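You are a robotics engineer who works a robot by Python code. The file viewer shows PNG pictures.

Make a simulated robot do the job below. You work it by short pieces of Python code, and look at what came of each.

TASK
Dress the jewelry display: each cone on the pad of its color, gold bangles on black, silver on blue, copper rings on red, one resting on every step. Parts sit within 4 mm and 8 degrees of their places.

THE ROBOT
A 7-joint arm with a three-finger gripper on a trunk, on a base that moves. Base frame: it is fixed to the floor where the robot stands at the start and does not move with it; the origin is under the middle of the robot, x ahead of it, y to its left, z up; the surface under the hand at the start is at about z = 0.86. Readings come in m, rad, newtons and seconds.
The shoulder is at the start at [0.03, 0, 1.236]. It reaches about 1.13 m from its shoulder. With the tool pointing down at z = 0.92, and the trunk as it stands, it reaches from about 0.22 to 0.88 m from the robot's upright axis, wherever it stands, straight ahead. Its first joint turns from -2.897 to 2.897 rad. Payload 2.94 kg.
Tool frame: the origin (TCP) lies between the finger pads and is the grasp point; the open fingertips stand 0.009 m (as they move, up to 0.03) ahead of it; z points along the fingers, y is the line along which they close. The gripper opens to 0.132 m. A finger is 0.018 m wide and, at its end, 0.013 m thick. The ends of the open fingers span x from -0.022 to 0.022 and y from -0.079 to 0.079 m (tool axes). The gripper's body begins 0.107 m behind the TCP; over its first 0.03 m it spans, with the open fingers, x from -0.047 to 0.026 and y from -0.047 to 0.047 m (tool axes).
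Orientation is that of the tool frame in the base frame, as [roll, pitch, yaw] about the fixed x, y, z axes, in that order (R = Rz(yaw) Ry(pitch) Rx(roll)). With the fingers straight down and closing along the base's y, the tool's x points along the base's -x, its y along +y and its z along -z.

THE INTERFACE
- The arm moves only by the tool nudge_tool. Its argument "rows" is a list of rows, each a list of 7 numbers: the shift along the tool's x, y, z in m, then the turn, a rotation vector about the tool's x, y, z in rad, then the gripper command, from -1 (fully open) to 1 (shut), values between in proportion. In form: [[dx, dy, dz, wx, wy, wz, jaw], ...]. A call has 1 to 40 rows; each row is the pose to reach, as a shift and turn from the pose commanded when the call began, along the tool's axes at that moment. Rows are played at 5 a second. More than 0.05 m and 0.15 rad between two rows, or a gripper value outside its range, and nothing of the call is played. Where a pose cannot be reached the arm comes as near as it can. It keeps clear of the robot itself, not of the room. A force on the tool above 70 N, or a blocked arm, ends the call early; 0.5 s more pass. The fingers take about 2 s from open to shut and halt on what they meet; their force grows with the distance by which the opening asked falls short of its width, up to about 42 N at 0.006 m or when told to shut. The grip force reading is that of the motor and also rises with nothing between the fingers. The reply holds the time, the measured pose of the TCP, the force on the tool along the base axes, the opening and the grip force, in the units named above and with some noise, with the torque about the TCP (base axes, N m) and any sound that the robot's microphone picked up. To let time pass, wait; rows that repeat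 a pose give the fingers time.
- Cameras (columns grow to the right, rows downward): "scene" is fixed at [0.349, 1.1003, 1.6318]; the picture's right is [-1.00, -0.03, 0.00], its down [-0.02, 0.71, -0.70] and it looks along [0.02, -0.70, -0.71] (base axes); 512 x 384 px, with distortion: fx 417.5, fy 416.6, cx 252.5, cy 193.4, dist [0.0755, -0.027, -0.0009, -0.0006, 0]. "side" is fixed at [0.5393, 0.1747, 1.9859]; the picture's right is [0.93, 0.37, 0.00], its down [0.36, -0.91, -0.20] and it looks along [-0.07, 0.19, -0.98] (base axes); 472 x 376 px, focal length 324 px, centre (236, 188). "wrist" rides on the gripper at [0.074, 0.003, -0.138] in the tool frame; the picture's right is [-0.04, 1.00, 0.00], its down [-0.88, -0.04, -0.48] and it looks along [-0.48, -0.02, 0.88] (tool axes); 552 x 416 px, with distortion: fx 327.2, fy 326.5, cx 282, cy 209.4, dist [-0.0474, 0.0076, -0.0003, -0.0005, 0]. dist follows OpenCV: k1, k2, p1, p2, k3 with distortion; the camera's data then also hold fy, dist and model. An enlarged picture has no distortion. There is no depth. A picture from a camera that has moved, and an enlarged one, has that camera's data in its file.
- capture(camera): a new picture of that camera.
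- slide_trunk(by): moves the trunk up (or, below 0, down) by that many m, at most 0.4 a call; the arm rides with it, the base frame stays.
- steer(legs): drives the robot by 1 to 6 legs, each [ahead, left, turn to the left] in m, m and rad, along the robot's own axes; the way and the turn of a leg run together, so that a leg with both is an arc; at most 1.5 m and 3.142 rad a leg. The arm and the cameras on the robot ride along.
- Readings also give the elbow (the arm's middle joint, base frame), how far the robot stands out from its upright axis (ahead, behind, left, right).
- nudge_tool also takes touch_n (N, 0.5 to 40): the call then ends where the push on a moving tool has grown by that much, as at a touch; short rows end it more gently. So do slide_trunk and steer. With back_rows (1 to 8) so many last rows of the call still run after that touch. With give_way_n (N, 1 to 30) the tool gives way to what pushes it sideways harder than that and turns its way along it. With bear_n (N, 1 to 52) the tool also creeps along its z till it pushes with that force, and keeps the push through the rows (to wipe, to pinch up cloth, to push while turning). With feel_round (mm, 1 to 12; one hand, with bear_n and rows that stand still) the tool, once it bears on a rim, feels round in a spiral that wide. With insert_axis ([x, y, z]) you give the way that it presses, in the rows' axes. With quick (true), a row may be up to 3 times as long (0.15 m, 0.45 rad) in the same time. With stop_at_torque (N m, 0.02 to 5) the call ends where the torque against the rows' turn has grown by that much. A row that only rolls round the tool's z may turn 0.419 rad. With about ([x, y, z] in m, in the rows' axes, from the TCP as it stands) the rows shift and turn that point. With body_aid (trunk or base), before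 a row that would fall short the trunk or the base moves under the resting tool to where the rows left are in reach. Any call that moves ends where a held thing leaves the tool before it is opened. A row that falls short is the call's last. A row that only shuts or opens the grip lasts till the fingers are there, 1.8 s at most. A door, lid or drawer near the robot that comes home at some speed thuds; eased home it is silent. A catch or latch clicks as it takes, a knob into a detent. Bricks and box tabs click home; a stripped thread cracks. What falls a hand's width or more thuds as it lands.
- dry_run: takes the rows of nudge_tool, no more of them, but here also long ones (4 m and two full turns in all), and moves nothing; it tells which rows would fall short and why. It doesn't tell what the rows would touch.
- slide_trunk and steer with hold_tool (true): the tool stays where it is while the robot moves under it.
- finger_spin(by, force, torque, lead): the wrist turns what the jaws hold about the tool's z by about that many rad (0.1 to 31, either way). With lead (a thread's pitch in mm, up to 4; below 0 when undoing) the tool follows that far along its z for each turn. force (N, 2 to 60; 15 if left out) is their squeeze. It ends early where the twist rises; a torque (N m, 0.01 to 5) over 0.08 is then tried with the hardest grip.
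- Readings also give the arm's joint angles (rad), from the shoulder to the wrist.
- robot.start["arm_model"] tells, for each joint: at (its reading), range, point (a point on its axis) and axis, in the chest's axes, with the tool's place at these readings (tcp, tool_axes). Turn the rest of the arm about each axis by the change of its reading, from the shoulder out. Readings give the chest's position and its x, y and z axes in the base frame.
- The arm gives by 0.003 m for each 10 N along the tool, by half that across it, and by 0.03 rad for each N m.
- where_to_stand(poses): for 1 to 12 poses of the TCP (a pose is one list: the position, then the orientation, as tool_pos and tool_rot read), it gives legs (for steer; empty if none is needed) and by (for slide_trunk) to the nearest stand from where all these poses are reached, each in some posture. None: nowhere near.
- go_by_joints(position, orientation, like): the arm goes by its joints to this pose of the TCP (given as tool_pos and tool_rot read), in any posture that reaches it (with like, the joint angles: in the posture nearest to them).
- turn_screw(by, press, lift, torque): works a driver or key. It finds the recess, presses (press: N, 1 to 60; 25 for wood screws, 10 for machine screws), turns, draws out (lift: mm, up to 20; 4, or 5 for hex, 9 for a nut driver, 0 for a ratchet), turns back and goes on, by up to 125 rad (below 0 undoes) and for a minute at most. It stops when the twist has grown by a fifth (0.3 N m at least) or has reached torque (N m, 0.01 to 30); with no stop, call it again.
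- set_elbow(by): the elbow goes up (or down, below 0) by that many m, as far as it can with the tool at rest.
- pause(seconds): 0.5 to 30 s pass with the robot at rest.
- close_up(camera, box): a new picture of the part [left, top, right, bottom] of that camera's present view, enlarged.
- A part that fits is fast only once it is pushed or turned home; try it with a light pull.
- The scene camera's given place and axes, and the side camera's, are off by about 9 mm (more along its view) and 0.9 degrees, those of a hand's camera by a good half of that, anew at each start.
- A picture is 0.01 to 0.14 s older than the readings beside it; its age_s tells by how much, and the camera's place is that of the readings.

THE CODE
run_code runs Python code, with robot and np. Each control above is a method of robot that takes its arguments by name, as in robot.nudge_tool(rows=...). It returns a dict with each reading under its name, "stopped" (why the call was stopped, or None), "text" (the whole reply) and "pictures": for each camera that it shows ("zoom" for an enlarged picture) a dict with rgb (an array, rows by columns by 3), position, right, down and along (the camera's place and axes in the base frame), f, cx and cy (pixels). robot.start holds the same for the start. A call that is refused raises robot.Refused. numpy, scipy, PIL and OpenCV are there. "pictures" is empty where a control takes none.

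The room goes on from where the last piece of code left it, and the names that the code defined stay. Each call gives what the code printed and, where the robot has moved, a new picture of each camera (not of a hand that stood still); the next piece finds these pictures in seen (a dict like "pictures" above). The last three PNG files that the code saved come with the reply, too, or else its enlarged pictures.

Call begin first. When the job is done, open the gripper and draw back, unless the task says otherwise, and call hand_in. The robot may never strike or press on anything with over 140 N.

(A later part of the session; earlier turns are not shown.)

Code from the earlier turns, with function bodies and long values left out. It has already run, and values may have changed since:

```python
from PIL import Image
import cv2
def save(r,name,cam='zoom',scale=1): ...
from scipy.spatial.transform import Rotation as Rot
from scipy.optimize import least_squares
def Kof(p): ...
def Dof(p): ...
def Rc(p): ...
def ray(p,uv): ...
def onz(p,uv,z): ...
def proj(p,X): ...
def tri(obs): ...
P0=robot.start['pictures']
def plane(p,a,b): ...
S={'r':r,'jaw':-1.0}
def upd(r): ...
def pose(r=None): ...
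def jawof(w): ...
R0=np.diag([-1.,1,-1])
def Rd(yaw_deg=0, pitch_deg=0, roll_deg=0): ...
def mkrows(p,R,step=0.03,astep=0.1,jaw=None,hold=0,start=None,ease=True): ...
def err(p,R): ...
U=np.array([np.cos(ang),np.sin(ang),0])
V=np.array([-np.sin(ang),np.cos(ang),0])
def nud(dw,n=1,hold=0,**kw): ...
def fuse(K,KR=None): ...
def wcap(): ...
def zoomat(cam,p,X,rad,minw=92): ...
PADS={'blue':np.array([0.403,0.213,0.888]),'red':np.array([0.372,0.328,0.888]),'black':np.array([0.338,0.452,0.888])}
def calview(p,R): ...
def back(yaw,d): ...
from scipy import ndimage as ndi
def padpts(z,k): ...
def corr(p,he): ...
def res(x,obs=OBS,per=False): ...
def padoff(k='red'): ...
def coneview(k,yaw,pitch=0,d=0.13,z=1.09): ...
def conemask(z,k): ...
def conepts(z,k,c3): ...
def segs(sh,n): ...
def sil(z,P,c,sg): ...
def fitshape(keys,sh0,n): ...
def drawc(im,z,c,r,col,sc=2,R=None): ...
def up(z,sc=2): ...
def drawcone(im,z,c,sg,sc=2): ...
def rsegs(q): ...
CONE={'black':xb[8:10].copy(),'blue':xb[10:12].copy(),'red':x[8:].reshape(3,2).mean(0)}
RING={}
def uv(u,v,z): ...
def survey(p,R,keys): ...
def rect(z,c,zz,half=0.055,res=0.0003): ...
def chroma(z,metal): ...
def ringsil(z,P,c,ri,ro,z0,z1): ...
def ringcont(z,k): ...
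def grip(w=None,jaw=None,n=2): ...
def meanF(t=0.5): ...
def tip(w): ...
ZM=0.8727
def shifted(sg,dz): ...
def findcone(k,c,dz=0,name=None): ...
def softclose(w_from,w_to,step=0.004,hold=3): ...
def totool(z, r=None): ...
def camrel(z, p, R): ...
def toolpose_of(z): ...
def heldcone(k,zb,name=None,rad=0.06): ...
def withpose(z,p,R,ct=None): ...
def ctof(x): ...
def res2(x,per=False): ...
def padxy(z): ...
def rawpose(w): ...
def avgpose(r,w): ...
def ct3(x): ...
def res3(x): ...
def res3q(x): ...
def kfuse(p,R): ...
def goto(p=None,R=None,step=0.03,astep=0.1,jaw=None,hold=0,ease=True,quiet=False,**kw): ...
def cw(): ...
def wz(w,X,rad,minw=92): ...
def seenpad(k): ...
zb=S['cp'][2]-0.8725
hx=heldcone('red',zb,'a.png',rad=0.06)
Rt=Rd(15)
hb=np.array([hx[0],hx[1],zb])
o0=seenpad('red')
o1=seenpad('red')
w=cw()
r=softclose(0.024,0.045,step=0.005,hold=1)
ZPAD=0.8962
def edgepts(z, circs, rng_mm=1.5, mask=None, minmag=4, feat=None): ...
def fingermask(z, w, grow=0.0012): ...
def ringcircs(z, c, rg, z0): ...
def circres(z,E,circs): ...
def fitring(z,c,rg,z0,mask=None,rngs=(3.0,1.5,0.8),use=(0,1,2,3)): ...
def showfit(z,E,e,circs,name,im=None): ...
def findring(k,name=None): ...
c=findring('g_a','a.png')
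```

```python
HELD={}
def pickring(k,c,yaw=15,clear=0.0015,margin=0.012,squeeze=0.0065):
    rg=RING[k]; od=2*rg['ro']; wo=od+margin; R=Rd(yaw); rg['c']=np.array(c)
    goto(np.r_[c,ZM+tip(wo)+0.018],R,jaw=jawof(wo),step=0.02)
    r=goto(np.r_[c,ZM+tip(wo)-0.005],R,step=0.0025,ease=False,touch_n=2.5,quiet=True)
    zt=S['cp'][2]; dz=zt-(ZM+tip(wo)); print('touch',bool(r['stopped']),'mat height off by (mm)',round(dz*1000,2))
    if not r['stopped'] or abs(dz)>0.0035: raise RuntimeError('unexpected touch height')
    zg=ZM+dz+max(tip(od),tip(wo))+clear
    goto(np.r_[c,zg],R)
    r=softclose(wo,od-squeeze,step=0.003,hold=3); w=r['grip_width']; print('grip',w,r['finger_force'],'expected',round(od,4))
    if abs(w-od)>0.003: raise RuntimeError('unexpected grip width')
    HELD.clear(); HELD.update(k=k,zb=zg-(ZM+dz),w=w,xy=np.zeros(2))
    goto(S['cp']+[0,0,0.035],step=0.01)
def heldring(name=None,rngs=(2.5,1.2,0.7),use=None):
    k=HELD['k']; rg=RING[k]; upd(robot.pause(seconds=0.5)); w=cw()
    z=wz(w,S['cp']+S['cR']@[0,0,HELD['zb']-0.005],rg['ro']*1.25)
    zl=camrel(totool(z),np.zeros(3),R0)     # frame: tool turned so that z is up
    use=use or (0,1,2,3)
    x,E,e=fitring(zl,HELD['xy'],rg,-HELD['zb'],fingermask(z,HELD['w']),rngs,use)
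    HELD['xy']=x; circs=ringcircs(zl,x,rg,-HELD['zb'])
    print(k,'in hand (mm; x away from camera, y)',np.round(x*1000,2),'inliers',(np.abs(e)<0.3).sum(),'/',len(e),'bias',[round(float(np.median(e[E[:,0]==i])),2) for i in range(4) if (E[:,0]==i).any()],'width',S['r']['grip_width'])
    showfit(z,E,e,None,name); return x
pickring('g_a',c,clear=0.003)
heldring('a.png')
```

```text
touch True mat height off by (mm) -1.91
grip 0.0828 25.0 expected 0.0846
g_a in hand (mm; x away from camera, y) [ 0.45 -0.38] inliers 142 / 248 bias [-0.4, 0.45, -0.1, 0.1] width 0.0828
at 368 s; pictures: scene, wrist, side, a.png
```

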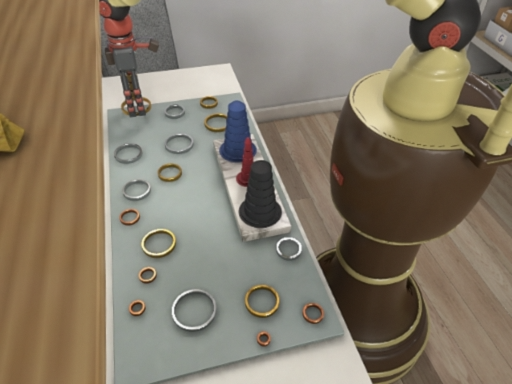

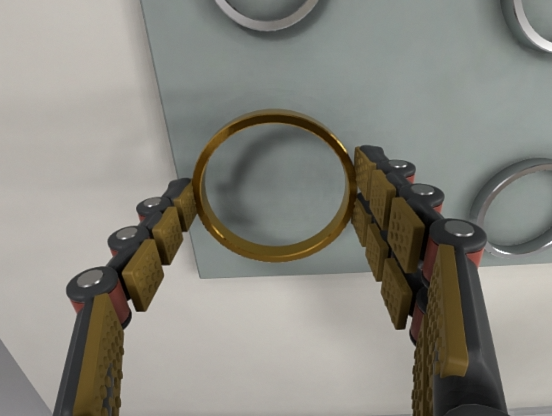

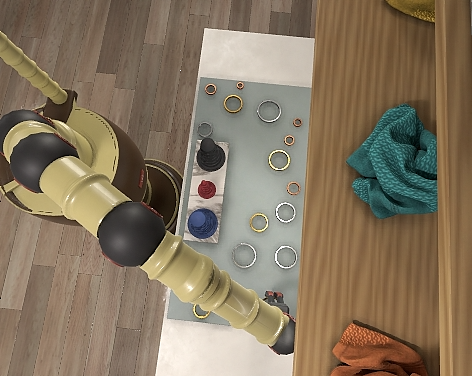

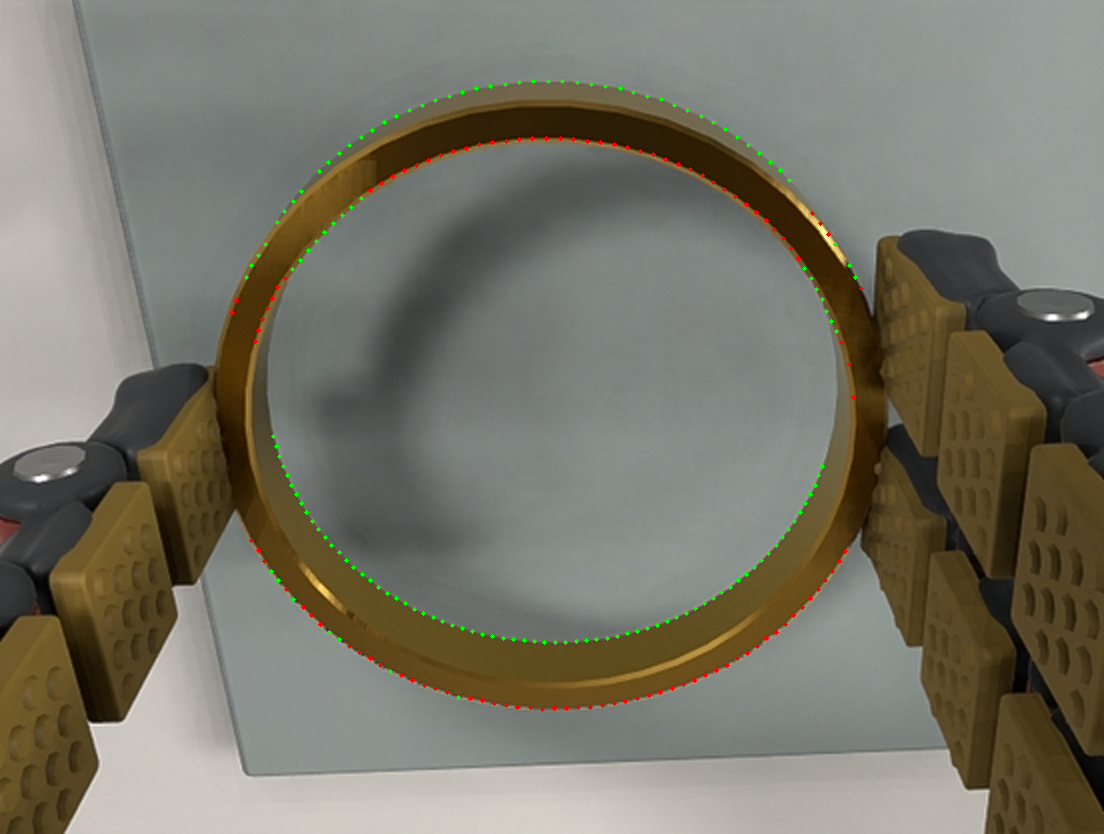

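```python
CH=0.0005
def ringcircs(z,c,rg,z0):
    d=z['position'][:2]-c; a0=np.arctan2(d[1],d[0]); A=np.radians
    near=a0+A(np.linspace(-70,70,64)); far=a0+np.pi+A(np.linspace(-80,80,64)); top=np.r_[c,z0+rg['h']-CH]; bot=np.r_[c,z0+CH]
    return [(top,rg['ro'],None,far,0),(top,rg['ri'],None,near,0),(bot,rg['ro'],None,near,0),(bot,rg['ri'],None,far,0)]
def heldring(name=None,rngs=(2.5,1.2,0.7),use=(0,1,2,3),free=True):
    k=HELD['k']; rg=RING[k]; upd(robot.pause(seconds=0.5)); w=cw()
    z=wz(w,S['cp']+S['cR']@[0,0,HELD['zb']-0.005],rg['ro']*1.25); HELD['pic']=z
    zl=camrel(totool(z),np.zeros(3),R0); mask=fingermask(z,HELD['w'])
    fr=lambda x:camrel(zl,np.array([x[0],x[1],x[2]-HELD['zb']]),Rot.from_rotvec([x[3],x[4],0]).as_matrix())
    x=np.r_[HELD['xy'],0,0,0]; O=np.zeros(2); sg=np.array([0.001,0.01,0.015])
    for rng in rngs:
        E=edgepts(fr(x),ringcircs(fr(x),O,rg,0),rng,mask,minmag=2); E=E[np.isin(E[:,0],use)]
        f=lambda q:np.r_[circres(fr(q),E,ringcircs(fr(q),O,rg,0)),q[2:]/sg*0.3]
        x=least_squares(f,x,loss='cauchy',f_scale=rng/4,x_scale=[0.001]*3+[0.01]*2).x
    e=f(x)[:-3]; HELD['xy']=x[:2]; HELD['fit']=x
    print(k,'in hand xy,dz (mm)',np.round(x[:3]*1000,2),'tilt',np.round(np.degrees(x[3:]),2),'inliers',(np.abs(e)<0.3).sum(),'/',len(e),'bias',[round(float(np.median(e[E[:,0]==i])),2) for i in range(4) if (E[:,0]==i).any()],'width',S['r']['grip_width'])
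    showfit(z,E,e,None,name); return x
heldring('a.png')
goto(uv(0.60,-0.10,0.97),Rd(15),step=0.025)
goto(uv(0.56,0.0,1.06),Rd(15),step=0.025)
goto(uv(0.55,0.30,1.09),Rd(15),step=0.03)
goto(np.r_[CONE['black'],ZPAD+0.149+0.012+HELD['zb']],Rd(15),step=0.02)
upd(robot.pause(seconds=0.5)); w=cw(); z=wz(w,np.r_[CONE['black'],1.0],0.06); im=up(z); save(z,'b.png',scale=2)
```

```text
g_a in hand xy,dz (mm) [ 0.49 -0.29 -0.55] tilt [-0.55 -0.48] inliers 216 / 231 bias [0.02, 0.1, -0.24, -0.04] width 0.0828
at 378 s; pictures: scene, wrist, side, a.png, b.png
```

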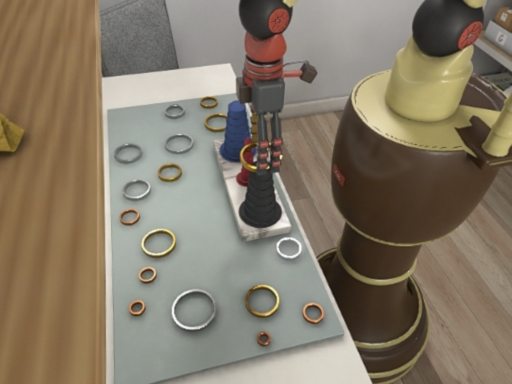

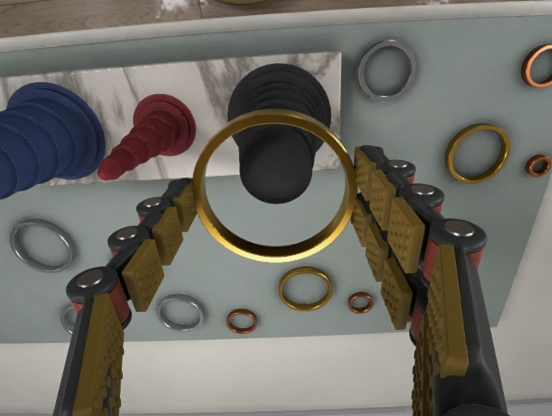

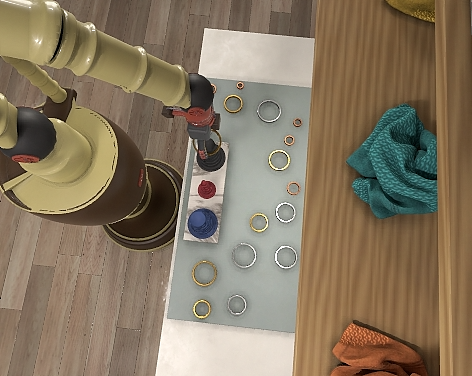

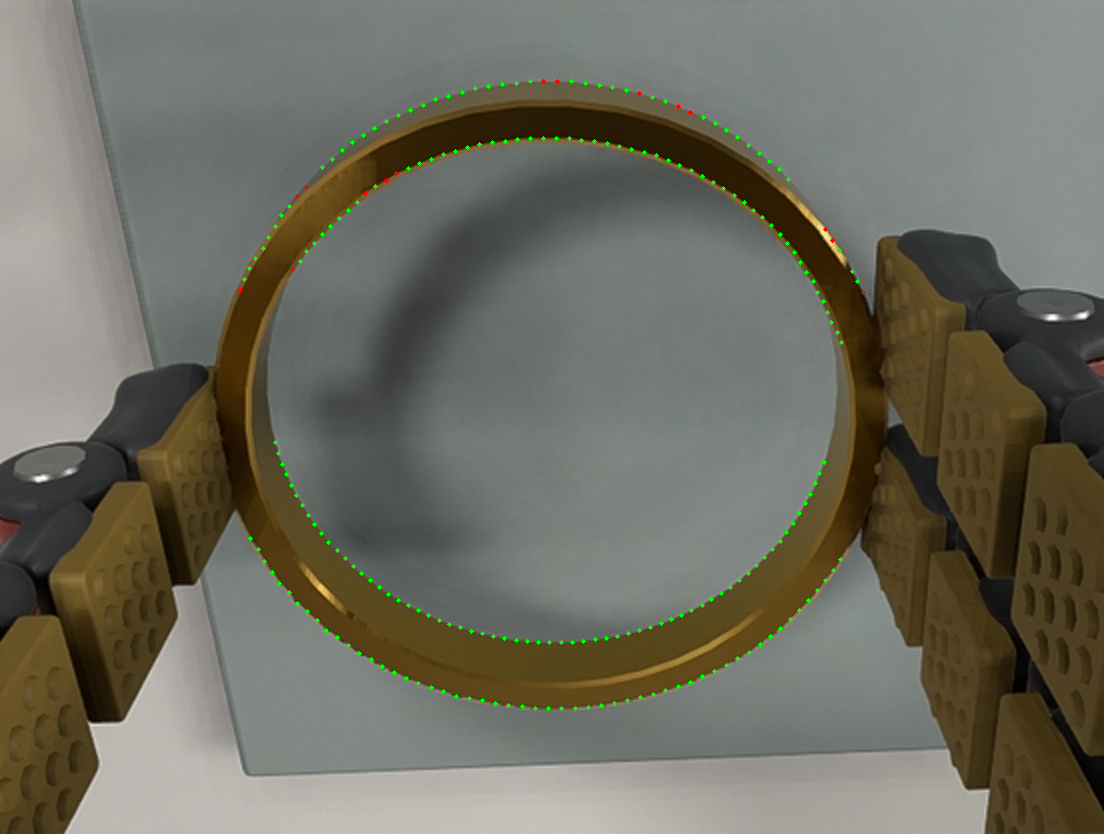

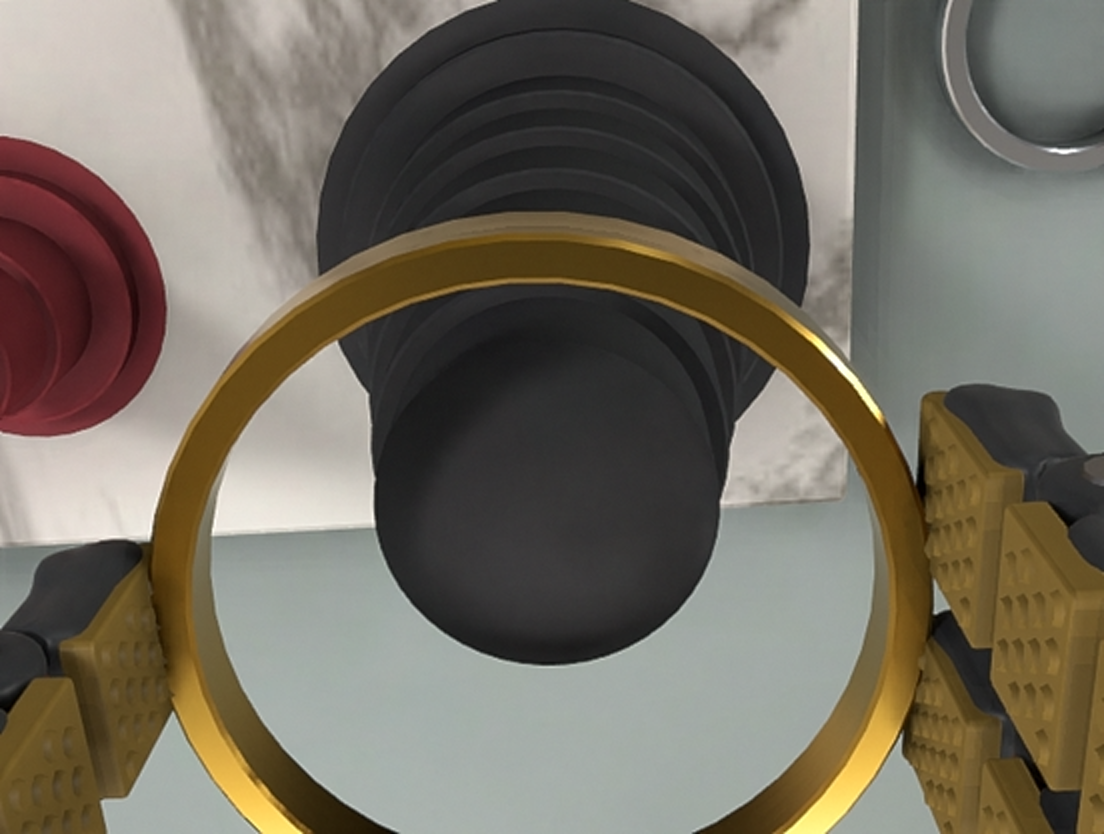

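```python
GEO={'black':dict(n=6,r0=0.0368,dr=0.003,rf=0.0446),'blue':dict(n=6,r0=0.0368,dr=0.003,rf=0.0446),'red':dict(n=5,r0=0.01745,dr=0.00248,rf=0.0251)}
def seatz(i): return ZPAD+0.006+0.022*i       # top of the ledge that ring i rests on
def tierr(k,i): return GEO[k]['r0']-GEO[k]['dr']*i
def heldmask(z,grow=0.001):
    if not HELD: return np.zeros(z['rgb'].shape[:2],bool)
    rg=RING[HELD['k']]; zl=camrel(totool(z),np.zeros(3),R0); H,W=z['rgb'].shape[:2]; yy,xx=np.mgrid[:H:2,:W:2]
    o,i=ringsil(zl,np.c_[xx.ravel(),yy.ravel()],HELD['xy'],rg['ri'],rg['ro'],-HELD['zb'],-HELD['zb']+rg['h'])
    m=((o<grow*1000)&(i>-grow*1000)).reshape(xx.shape)
    return cv2.resize(m.astype(np.uint8),(W,H),interpolation=cv2.INTER_NEAREST)>0
def conecircs(z,k,c,dz=0,imin=0):
    d=z['position'][:2]-c; a0=np.arctan2(d[1],d[0]); near=a0+np.radians(np.linspace(-62,62,50)); out=[]
    for i in range(imin,GEO[k]['n']):
        out.append((np.r_[c,seatz(i+1)+dz-0.0003],tierr(k,i),None,near,-1))
    return out
def fitcone(z,k,c,mask,imin=0,rngs=(1.5,0.9,0.7),freez=False):
    x=np.r_[c,0.]
    for rng in rngs:
        E=edgepts(z,conecircs(z,k,x[:2],x[2],imin),rng,mask,minmag=0.7)
        f=lambda q:np.r_[circres(z,E,conecircs(z,k,q[:2],q[2],imin)),q[2]*(300 if freez else 1e5)]
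        x=least_squares(f,x,loss='cauchy' ,f_scale=rng/4,x_scale=0.001).x if freez else np.r_[least_squares(lambda q:f(np.r_[q,0]),x[:2],loss='cauchy',f_scale=rng/4,x_scale=0.001).x,0]
    return x,E,f(x)[:-1]
def seecone(k,name=None,imin=0,gain=1,**kw):
    upd(robot.pause(seconds=0.5)); w=cw(); c=CONE[k]
    zc=np.clip(S['cp'][2]-0.03,ZPAD+0.03,seatz(GEO[k]['n'])-0.02)
    z=wz(w,np.r_[c,zc]+S['cR']@[0.008 if k=='red' else 0.012,0,0],0.036 if k=='red' else 0.05); S['z']=z
    mask=fingermask(z,S['r']['grip_width'])|heldmask(z)
    x,E,e=fitcone(z,k,c,mask,imin,**kw)
    print(k,'seen off by',np.round((x-np.r_[c,0])*1000,2),'inl',(np.abs(e)<0.3).sum(),'/',len(e),'per ledge',{int(i)+imin:(int((E[:,0]==i).sum()),round(float(np.median(e[E[:,0]==i])),2)) for i in np.unique(E[:,0])})
    im=up(z)
    if k=='black': im=(255*(im/255.)**0.55).astype(np.uint8)
    showfit(z,E,e,None,name,im); return x
def ringgoal(c,zring,yaw=15):
    R=Rd(yaw); return np.r_[c,zring]-R@(R0@np.r_[HELD['xy'],-HELD['zb']])
r=goto(ringgoal(CONE['black'],seatz(3)),Rd(15),step=0.005,touch_n=2.5)
x=seecone('black','a.png'); z=S['z']
print(fitcone(z,'black',x[:2],fingermask(z,0.083)|heldmask(z),freez=True)[0])
```

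```text
black seen off by [ 0.63 -0.26  0.  ] inl 189 / 198 per ledge {0: (17, 0.04), 1: (1, 0.4), 2: (45, 0.03), 3: (49, 0.03), 4: (50, -0.01), 5: (36, -0.09)}
[0.3344 0.4393 0.0006]
at 383 s; pictures: scene, wrist, side, a.png
```

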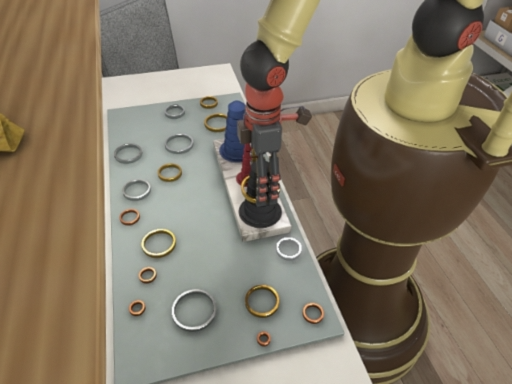

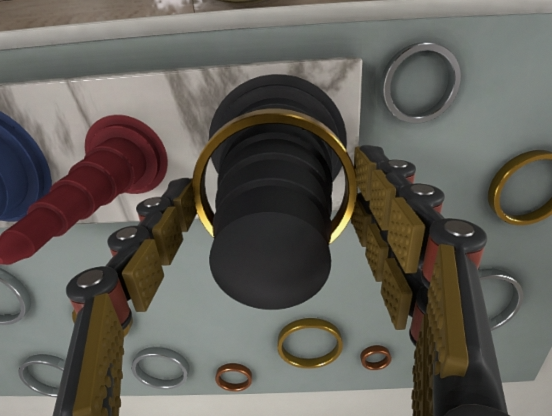

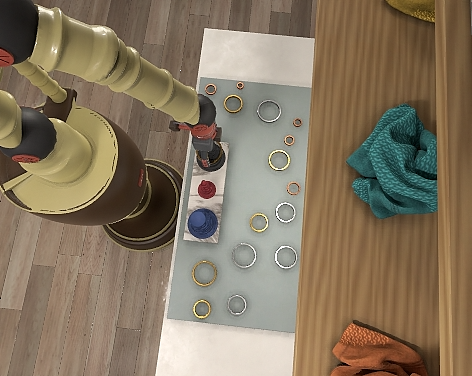

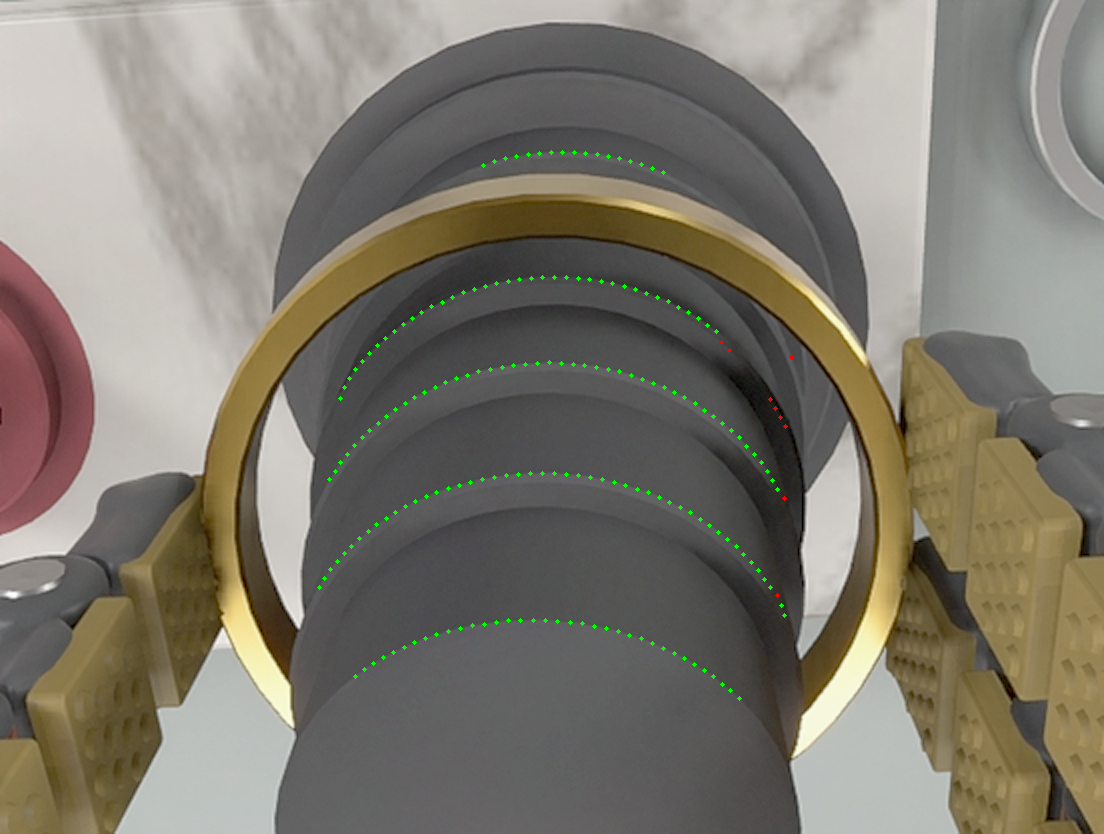

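```python
def align(k,zring,yaw=15,tol=0.0002,name='a.png',imin=0,tries=4):
    for t in range(tries):
        x=seecone(k,name,imin)
        # keep the cone where it is in the map and put the difference into the arm's estimate
        S['cp']=S['cp']-np.r_[x[:2]-CONE[k],0]
        g=ringgoal(CONE[k],zring,yaw); d=(g-S['cp']); print('   ring off axis (mm)',np.round(-d[:2]*1000,2))
        S['Pp']=0.00005**2
        if np.linalg.norm(d[:2])<tol: return True
        if t<tries-1:
            goto(g+[0,0,0.0012*(t%2==0)],S['cR'],hold=1)
    return False
k='black'; CONE[k]=x[:2].copy()
r=goto(ringgoal(CONE[k],seatz(1)+0.004),Rd(15),step=0.004,touch_n=2.5)
ok=align(k,seatz(1)+0.004); print(ok)
```

```text
black seen off by [-0.15  0.91  0.  ] inl 152 / 158 per ledge {1: (49, 0.01), 2: (47, 0.0), 3: (37, -0.0), 4: (25, 0.01)}
   ring off axis (mm) [ 0.06 -1.1 ]
black seen off by [ 0.23 -0.52  0.  ] inl 157 / 159 per ledge {1: (47, -0.02), 2: (47, -0.02), 3: (37, 0.0), 4: (28, 0.07)}
   ring off axis (mm) [-0.29  0.6 ]
black seen off by [-0.27  0.29  0.  ] inl 156 / 160 per ledge {1: (48, 0.04), 2: (48, 0.01), 3: (37, -0.02), 4: (27, -0.08)}
   ring off axis (mm) [ 0.3  -0.26]
black seen off by [-0.08 -0.11  0.  ] inl 159 / 161 per ledge {1: (47, -0.0), 2: (47, -0.02), 3: (38, -0.01), 4: (29, 0.01)}
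   ring off axis (mm) [0.07 0.16]
True
at 390 s; pictures: scene, wrist, side, a.png
```

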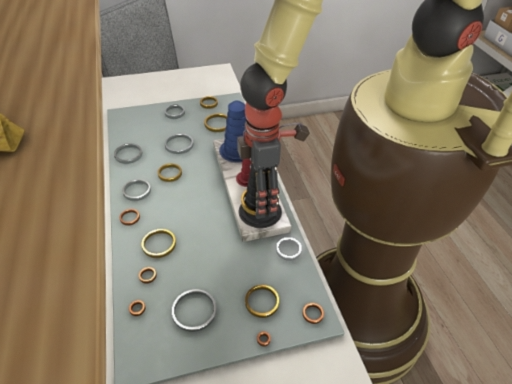

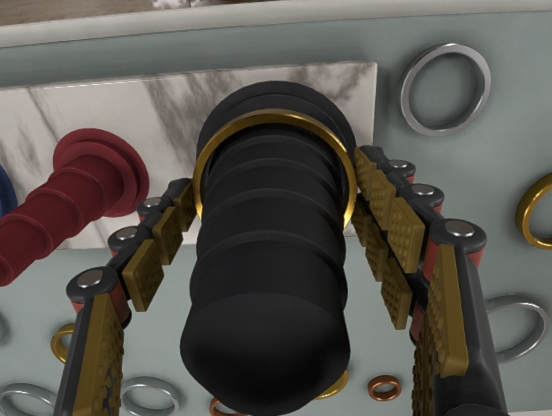

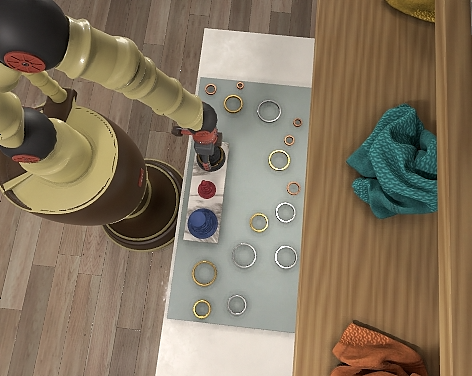

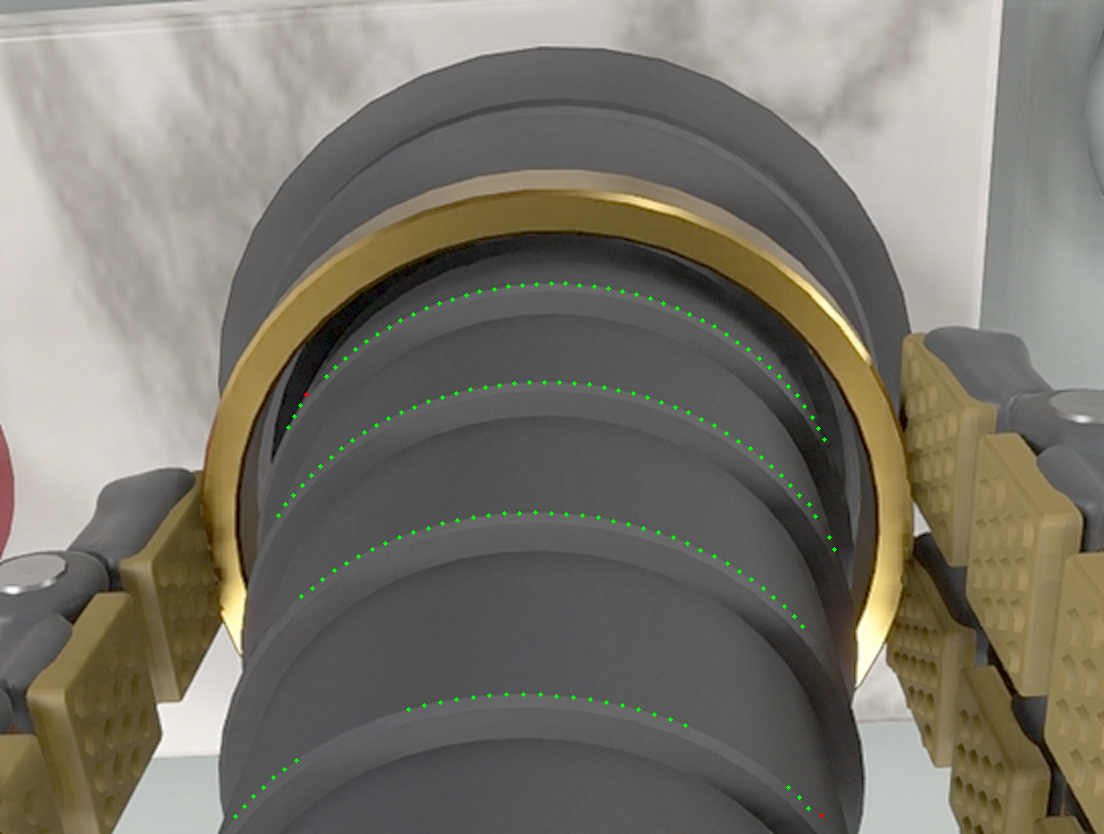

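```python
def ringz(): return S['cp'][2]-HELD['zb']
r=goto(S['cp']+[0,0,0.914-ringz()],S['cR'],step=0.0015,ease=False,touch_n=2.0)
print('ring bottom above seat (mm)',(ringz()-seatz(0))*1000,meanF(),S['r']['wrist_torque'])
x=seecone('black','a.png')
save(robot.close_up(camera='scene',box=[215,170,305,238]),'b.png',scale=2)
```

```text
ring bottom above seat (mm) 11.809798106570458 [-0.49 -0.13 -0.84] [0.02, -0.04, 0.01]
black seen off by [0.11 0.22 0.  ] inl 133 / 135 per ledge {1: (43, 0.02), 2: (39, -0.01), 3: (36, -0.01), 4: (17, -0.04)}
at 394 s; pictures: scene, wrist, side, a.png, b.png
```

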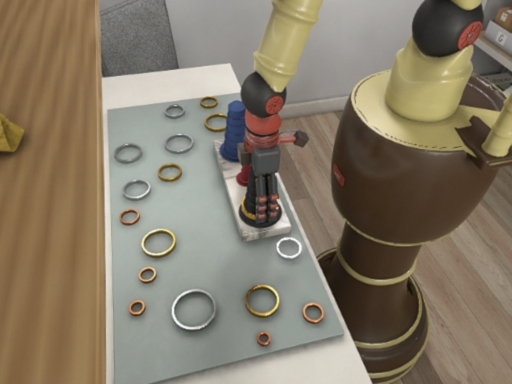

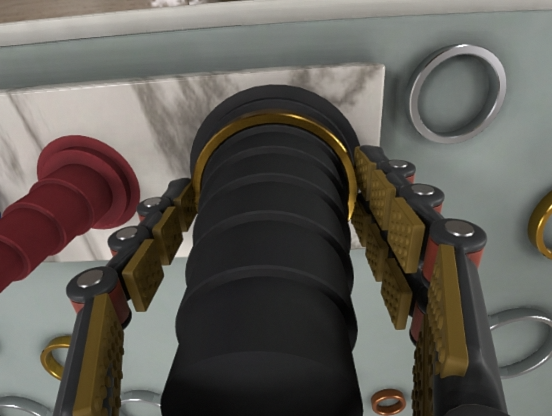

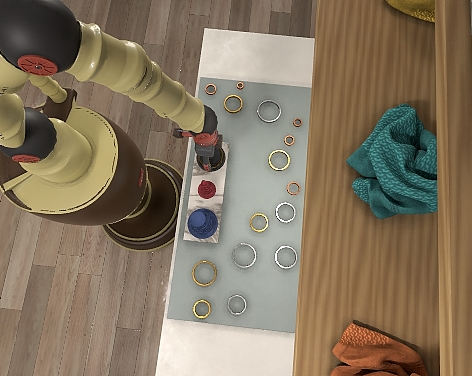

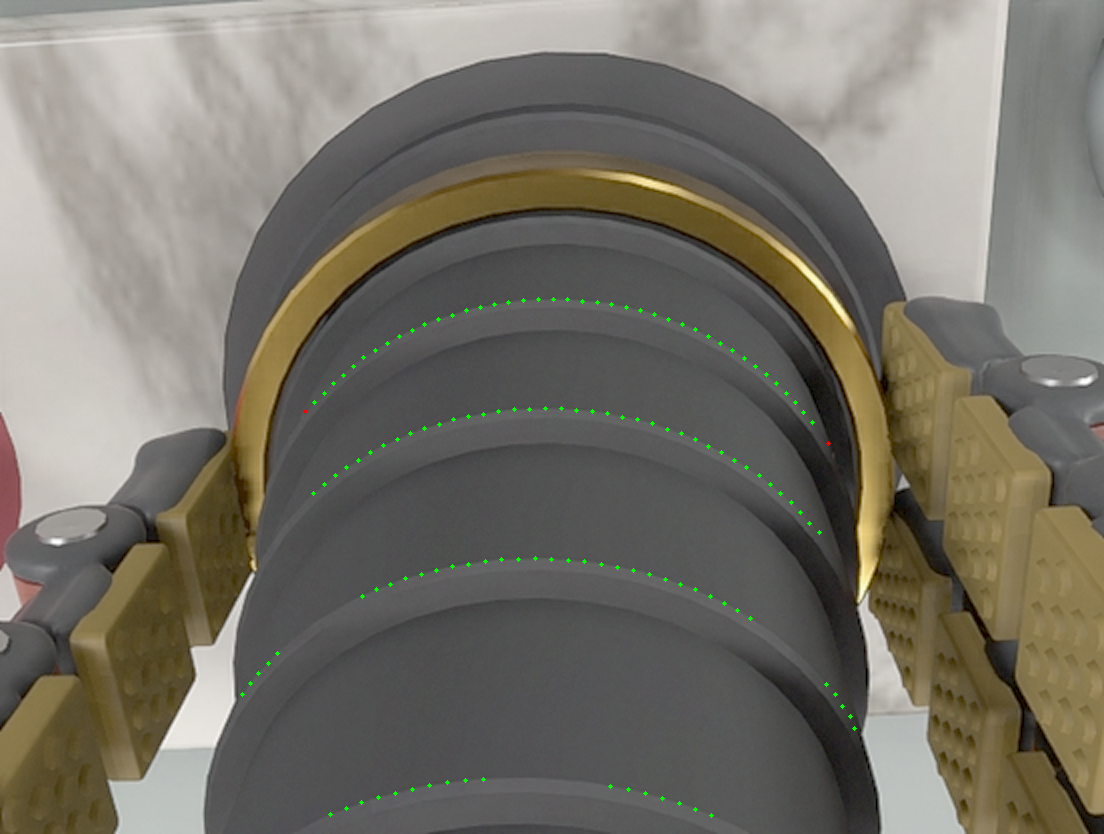

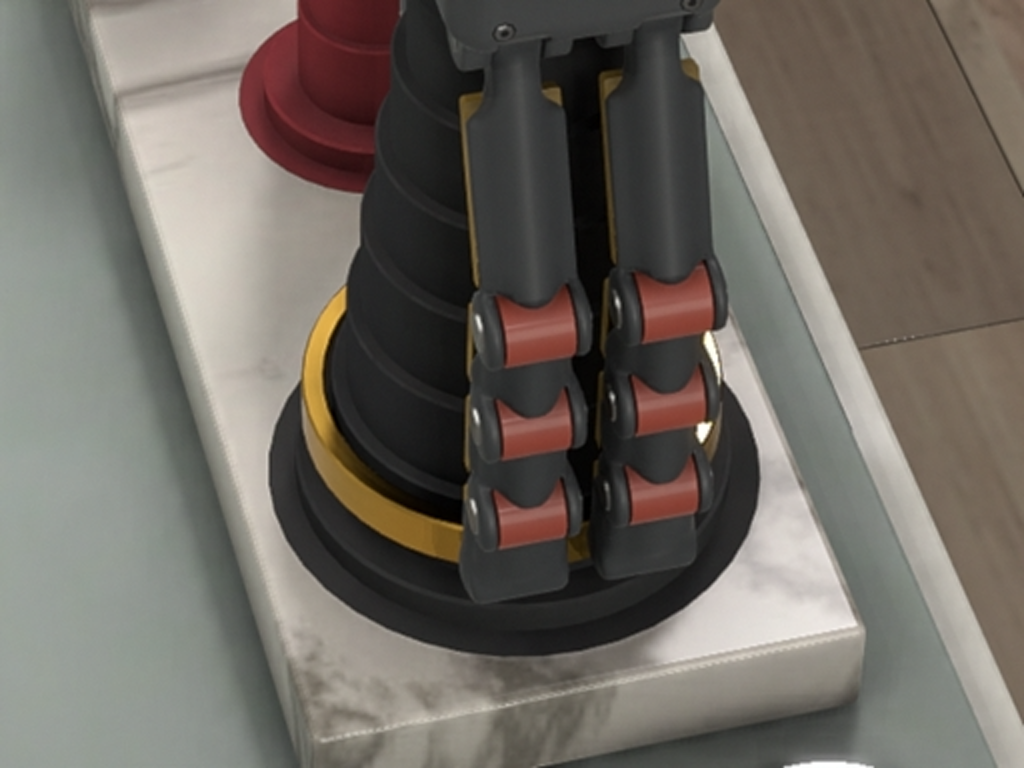

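```python
r=goto(S['cp']+[0,0,seatz(0)+0.0005-ringz()],S['cR'],step=0.001,ease=False,touch_n=2.0)
print('ring bottom above seat (mm)',(ringz()-seatz(0))*1000,meanF(),S['r']['wrist_torque'])
if r['stopped']: goto(S['cp']+[0,0,0.001],S['cR'])
def release(k):
    od=2*RING[HELD['k']]['ro']
    r=grip(od+0.011,n=3); print('opened to',r['grip_width'],meanF())
    RING[HELD['k']]['done']=True; HELD.clear()
    top=ZPAD+(0.150 if k!='red' else 0.128)
    r=goto(np.r_[S['cp'][:2],max(top+0.045,S['cp'][2]+0.03)],S['cR'],step=0.005,touch_n=3)
    return r
release('black')
save(robot.close_up(camera='scene',box=[215,160,315,235]),'b.png',scale=2)
```

```text
STOPPED: stopped in row 4: the force on the tool changed by as much as was aske [0.3351, 0.4406, 0.9409] [-0.1, 0.1, -0.6]
ring bottom above seat (mm) 9.837467543473032 [-0.02 -0.03 -0.41] [-0.04, -0.01, 0.0]
opened to 0.0958 [0.27 0.08 0.44]
at 404 s; pictures: scene, wrist, side, b.png
```

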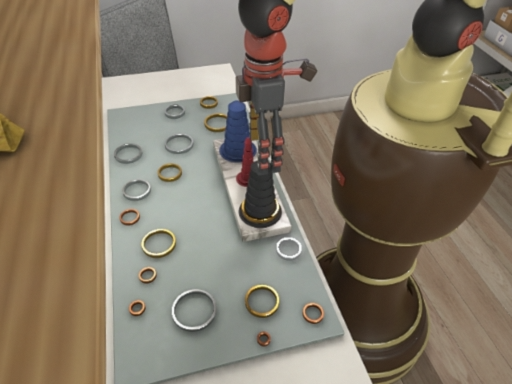

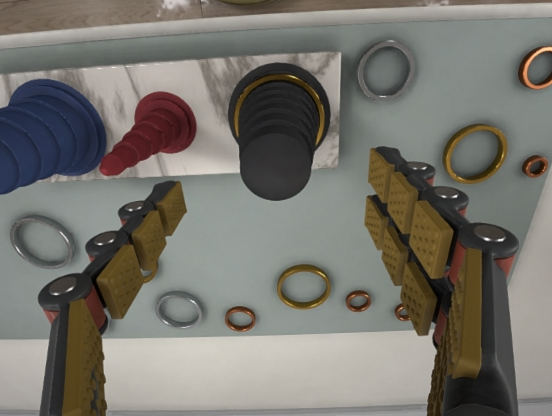

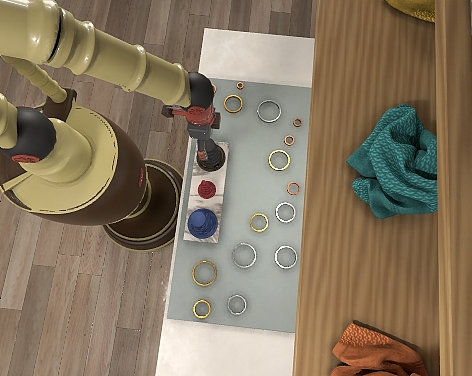

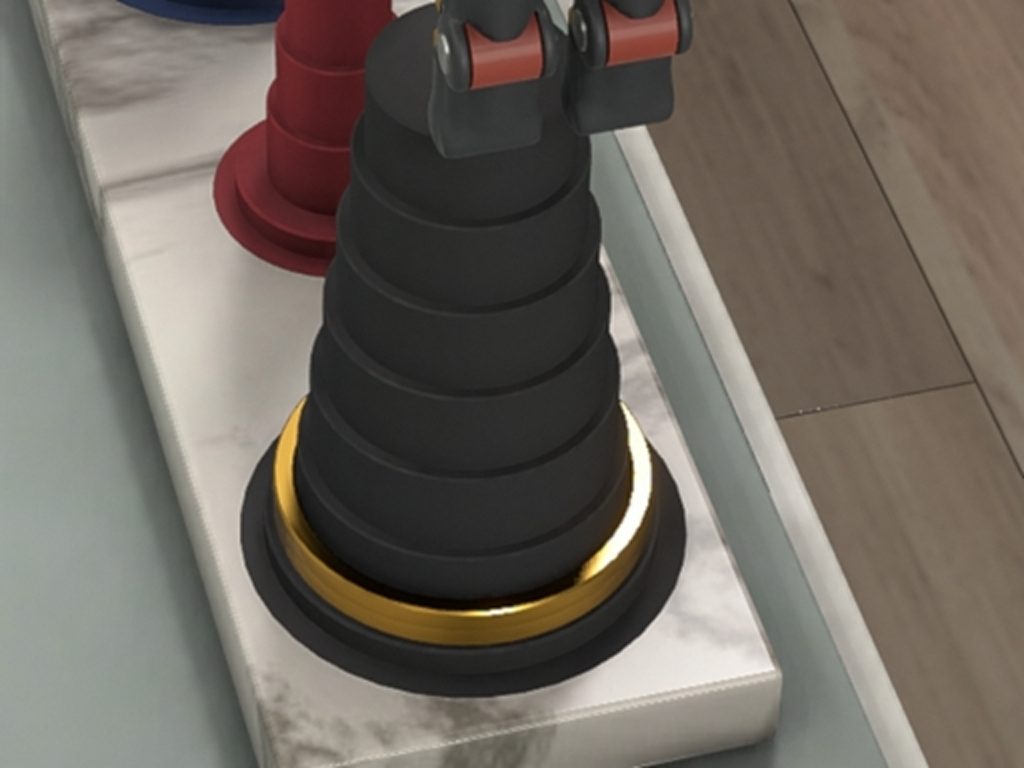

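```python
UC=0.56
def curv(): return S['cp']@V
def must(r):
    if r['stopped']: raise RuntimeError('stopped: '+r['stopped'])
def fetch(k,yaw=15,clear=0.0015,name='a.png',margin=0.012):
    rg=RING[k]; c3=np.r_[rg['c'],0]; j=jawof(2*rg['ro']+margin)
    must(goto(uv(UC,curv(),S['cp'][2]),S['cR']))
    must(goto(uv(UC,c3@V,0.985),Rd(15),jaw=j))
    if yaw!=15: must(goto(uv(UC,c3@V,0.985),Rd(yaw),astep=0.12))
    must(goto(np.r_[rg['c'],0.95]+back(yaw,0.015),Rd(yaw),step=0.025))
    c=findring(k,name); rg['c']=c; rg['yaw']=yaw; rg['clear']=clear; rg['margin']=margin
def take(k,name='a.png'):
    rg=RING[k]; pickring(k,rg['c'],rg['yaw'],rg['clear'],rg['margin'])
    return heldring(name)
def align(k,zring,tol=0.00025,name='b.png',imin=0,tries=5,gain=0.65):
    for t in range(tries):
        x=seecone(k,name,imin)
        e=np.r_[x[:2]-CONE[k],0]; S['cp']=S['cp']-e; S['Pp']=0.00005**2
        g=np.r_[CONE[k],zring]-S['cR']@(R0@np.r_[HELD['xy'],-HELD['zb']]); d=g-S['cp']; print('   ring off axis (mm)',np.round(-d[:2]*1000,2))
        if np.linalg.norm(d[:2])<tol: return True
        if t<tries-1:
            gn=gain if np.linalg.norm(d[:2])<0.0015 else 0.9
            goto(S['cp']+np.r_[gn*d[:2],d[2]+0.0012*(t%2==0)],S['cR'],hold=1)
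    return np.linalg.norm(d[:2])<0.0005
def bring():
    rg=RING[HELD['k']]; k=rg['cone']; i=rg['i']; vc=np.r_[CONE[k],0]@V
    must(goto(uv(UC,curv(),0.98),S['cR'],step=0.025))
    if rg['yaw']!=15: must(goto(uv(UC,curv(),0.98),Rd(15),astep=0.12))
    must(goto(uv(UC-0.01,vc,1.095),Rd(15),step=0.03))
    top=ZPAD+(0.150 if k!='red' else 0.128)
    must(goto(ringgoal(CONE[k],1.06),Rd(15),step=0.02))
    if k=='red': must(goto(ringgoal(CONE[k],top+0.008),Rd(15),step=0.012))
    im=max(i-1,0)
    align(k,ringz(),tol=0.0007,imin=im,tries=3)
    zr=seatz(i+1)+0.004
    must(goto(ringgoal(CONE[k],zr),Rd(15),step=0.005,touch_n=2.5))
    return align(k,zr,imin=im)
def seat():
    rg=RING[HELD['k']]; k=rg['cone']; i=rg['i']
    zlow=seatz(i)-0.002 if (i>0 or k=='red') else 0.9133+(0.0287-HELD['zb'])
    r=goto(S['cp']+[0,0,zlow-ringz()],S['cR'],step=0.0015,ease=False,touch_n=2.0,quiet=True)
    gap=ringz()-seatz(i); print('touch',bool(r['stopped']),'ring bottom above seat (mm)',round(gap*1000,1),meanF(),S['r']['grip_width'])
    return gap
def checkring(k,name='c.png'):
    rg=RING[k]; cone=rg['cone']; i=rg['i']; upd(robot.pause(seconds=0.5))
    c=proj(P0['scene'],np.r_[CONE[cone],0.965])[0]
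    z=robot.close_up(camera='scene',box=[int(c[0]-54),int(c[1]-38),int(c[0]+54),int(c[1]+43)]); save(z,name,scale=2)
fetch('g_c'); take('g_c'); ok=bring(); print(ok)
if ok: gap=seat()
```

```text
g_c at [0.461  0.0693] moved [-1.96 -1.31] inliers 189 / 240 bias [0.0, 0.45, -0.04, 0.06]
touch True mat height off by (mm) -1.09
grip 0.0784 39.8 expected 0.0786
g_c in hand xy,dz (mm) [-0.03 -0.23  0.35] tilt [0.03 0.02] inliers 227 / 235 bias [-0.01, 0.02, -0.04, -0.01] width 0.0784
black seen off by [0.15 0.95 0.  ] inl 159 / 168 per ledge {0: (49, 0.07), 1: (47, -0.02), 2: (39, -0.03), 3: (3, -0.07), 4: (5, 0.1), 5: (25, 0.01)}
   ring off axis (mm) [-1.01 -1.  ]
black seen off by [-0.31 -0.68  0.  ] inl 176 / 189 per ledge {0: (50, 0.07), 1: (47, 0.01), 2: (43, -0.02), 3: (18, -0.05), 4: (1, 0.38), 5: (30, 0.01)}
   ring off axis (mm) [-0.08  0.38]
black seen off by [-0.91  0.06  0.  ] inl 168 / 171 per ledge {0: (28, -0.01), 2: (49, -0.01), 3: (47, -0.01), 4: (36, 0.02), 5: (11, 0.11)}
   ring off axis (mm) [0.65 0.25]
black seen off by [-0.29 -0.28  0.  ] inl 169 / 170 per ledge {0: (29, -0.05), 2: (49, -0.02), 3: (46, -0.01), 4: (37, 0.05), 5: (9, 0.14)}
   ring off axis (mm) [0.53 0.49]
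black seen off by [0.43 0.47 0.  ] inl 158 / 159 per ledge {0: (23, 0.03), 2: (47, 0.02), 3: (46, -0.01), 4: (34, -0.04), 5: (9, 0.02)}
   ring off axis (mm) [-0.29 -0.28]
black seen off by [0.36 0.02 0.  ] inl 162 / 163 per ledge {0: (23, 0.01), 2: (48, 0.02), 3: (47, -0.01), 4: (36, -0.02), 5: (9, 0.06)}
   ring off axis (mm) [-0.46 -0.04]
black seen off by [-0.41 -0.14  0.  ] inl 167 / 168 per ledge {0: (27, -0.04), 2: (49, -0.02), 3: (47, 0.0), 4: (35, 0.01), 5: (10, 0.09)}
   ring off axis (mm) [0.23 0.2 ]
True
touch True ring bottom above seat (mm) 23.1 [-0.36  0.04 -0.57] 0.0784
at 443 s; pictures: scene, wrist, side, a.png, b.png
```

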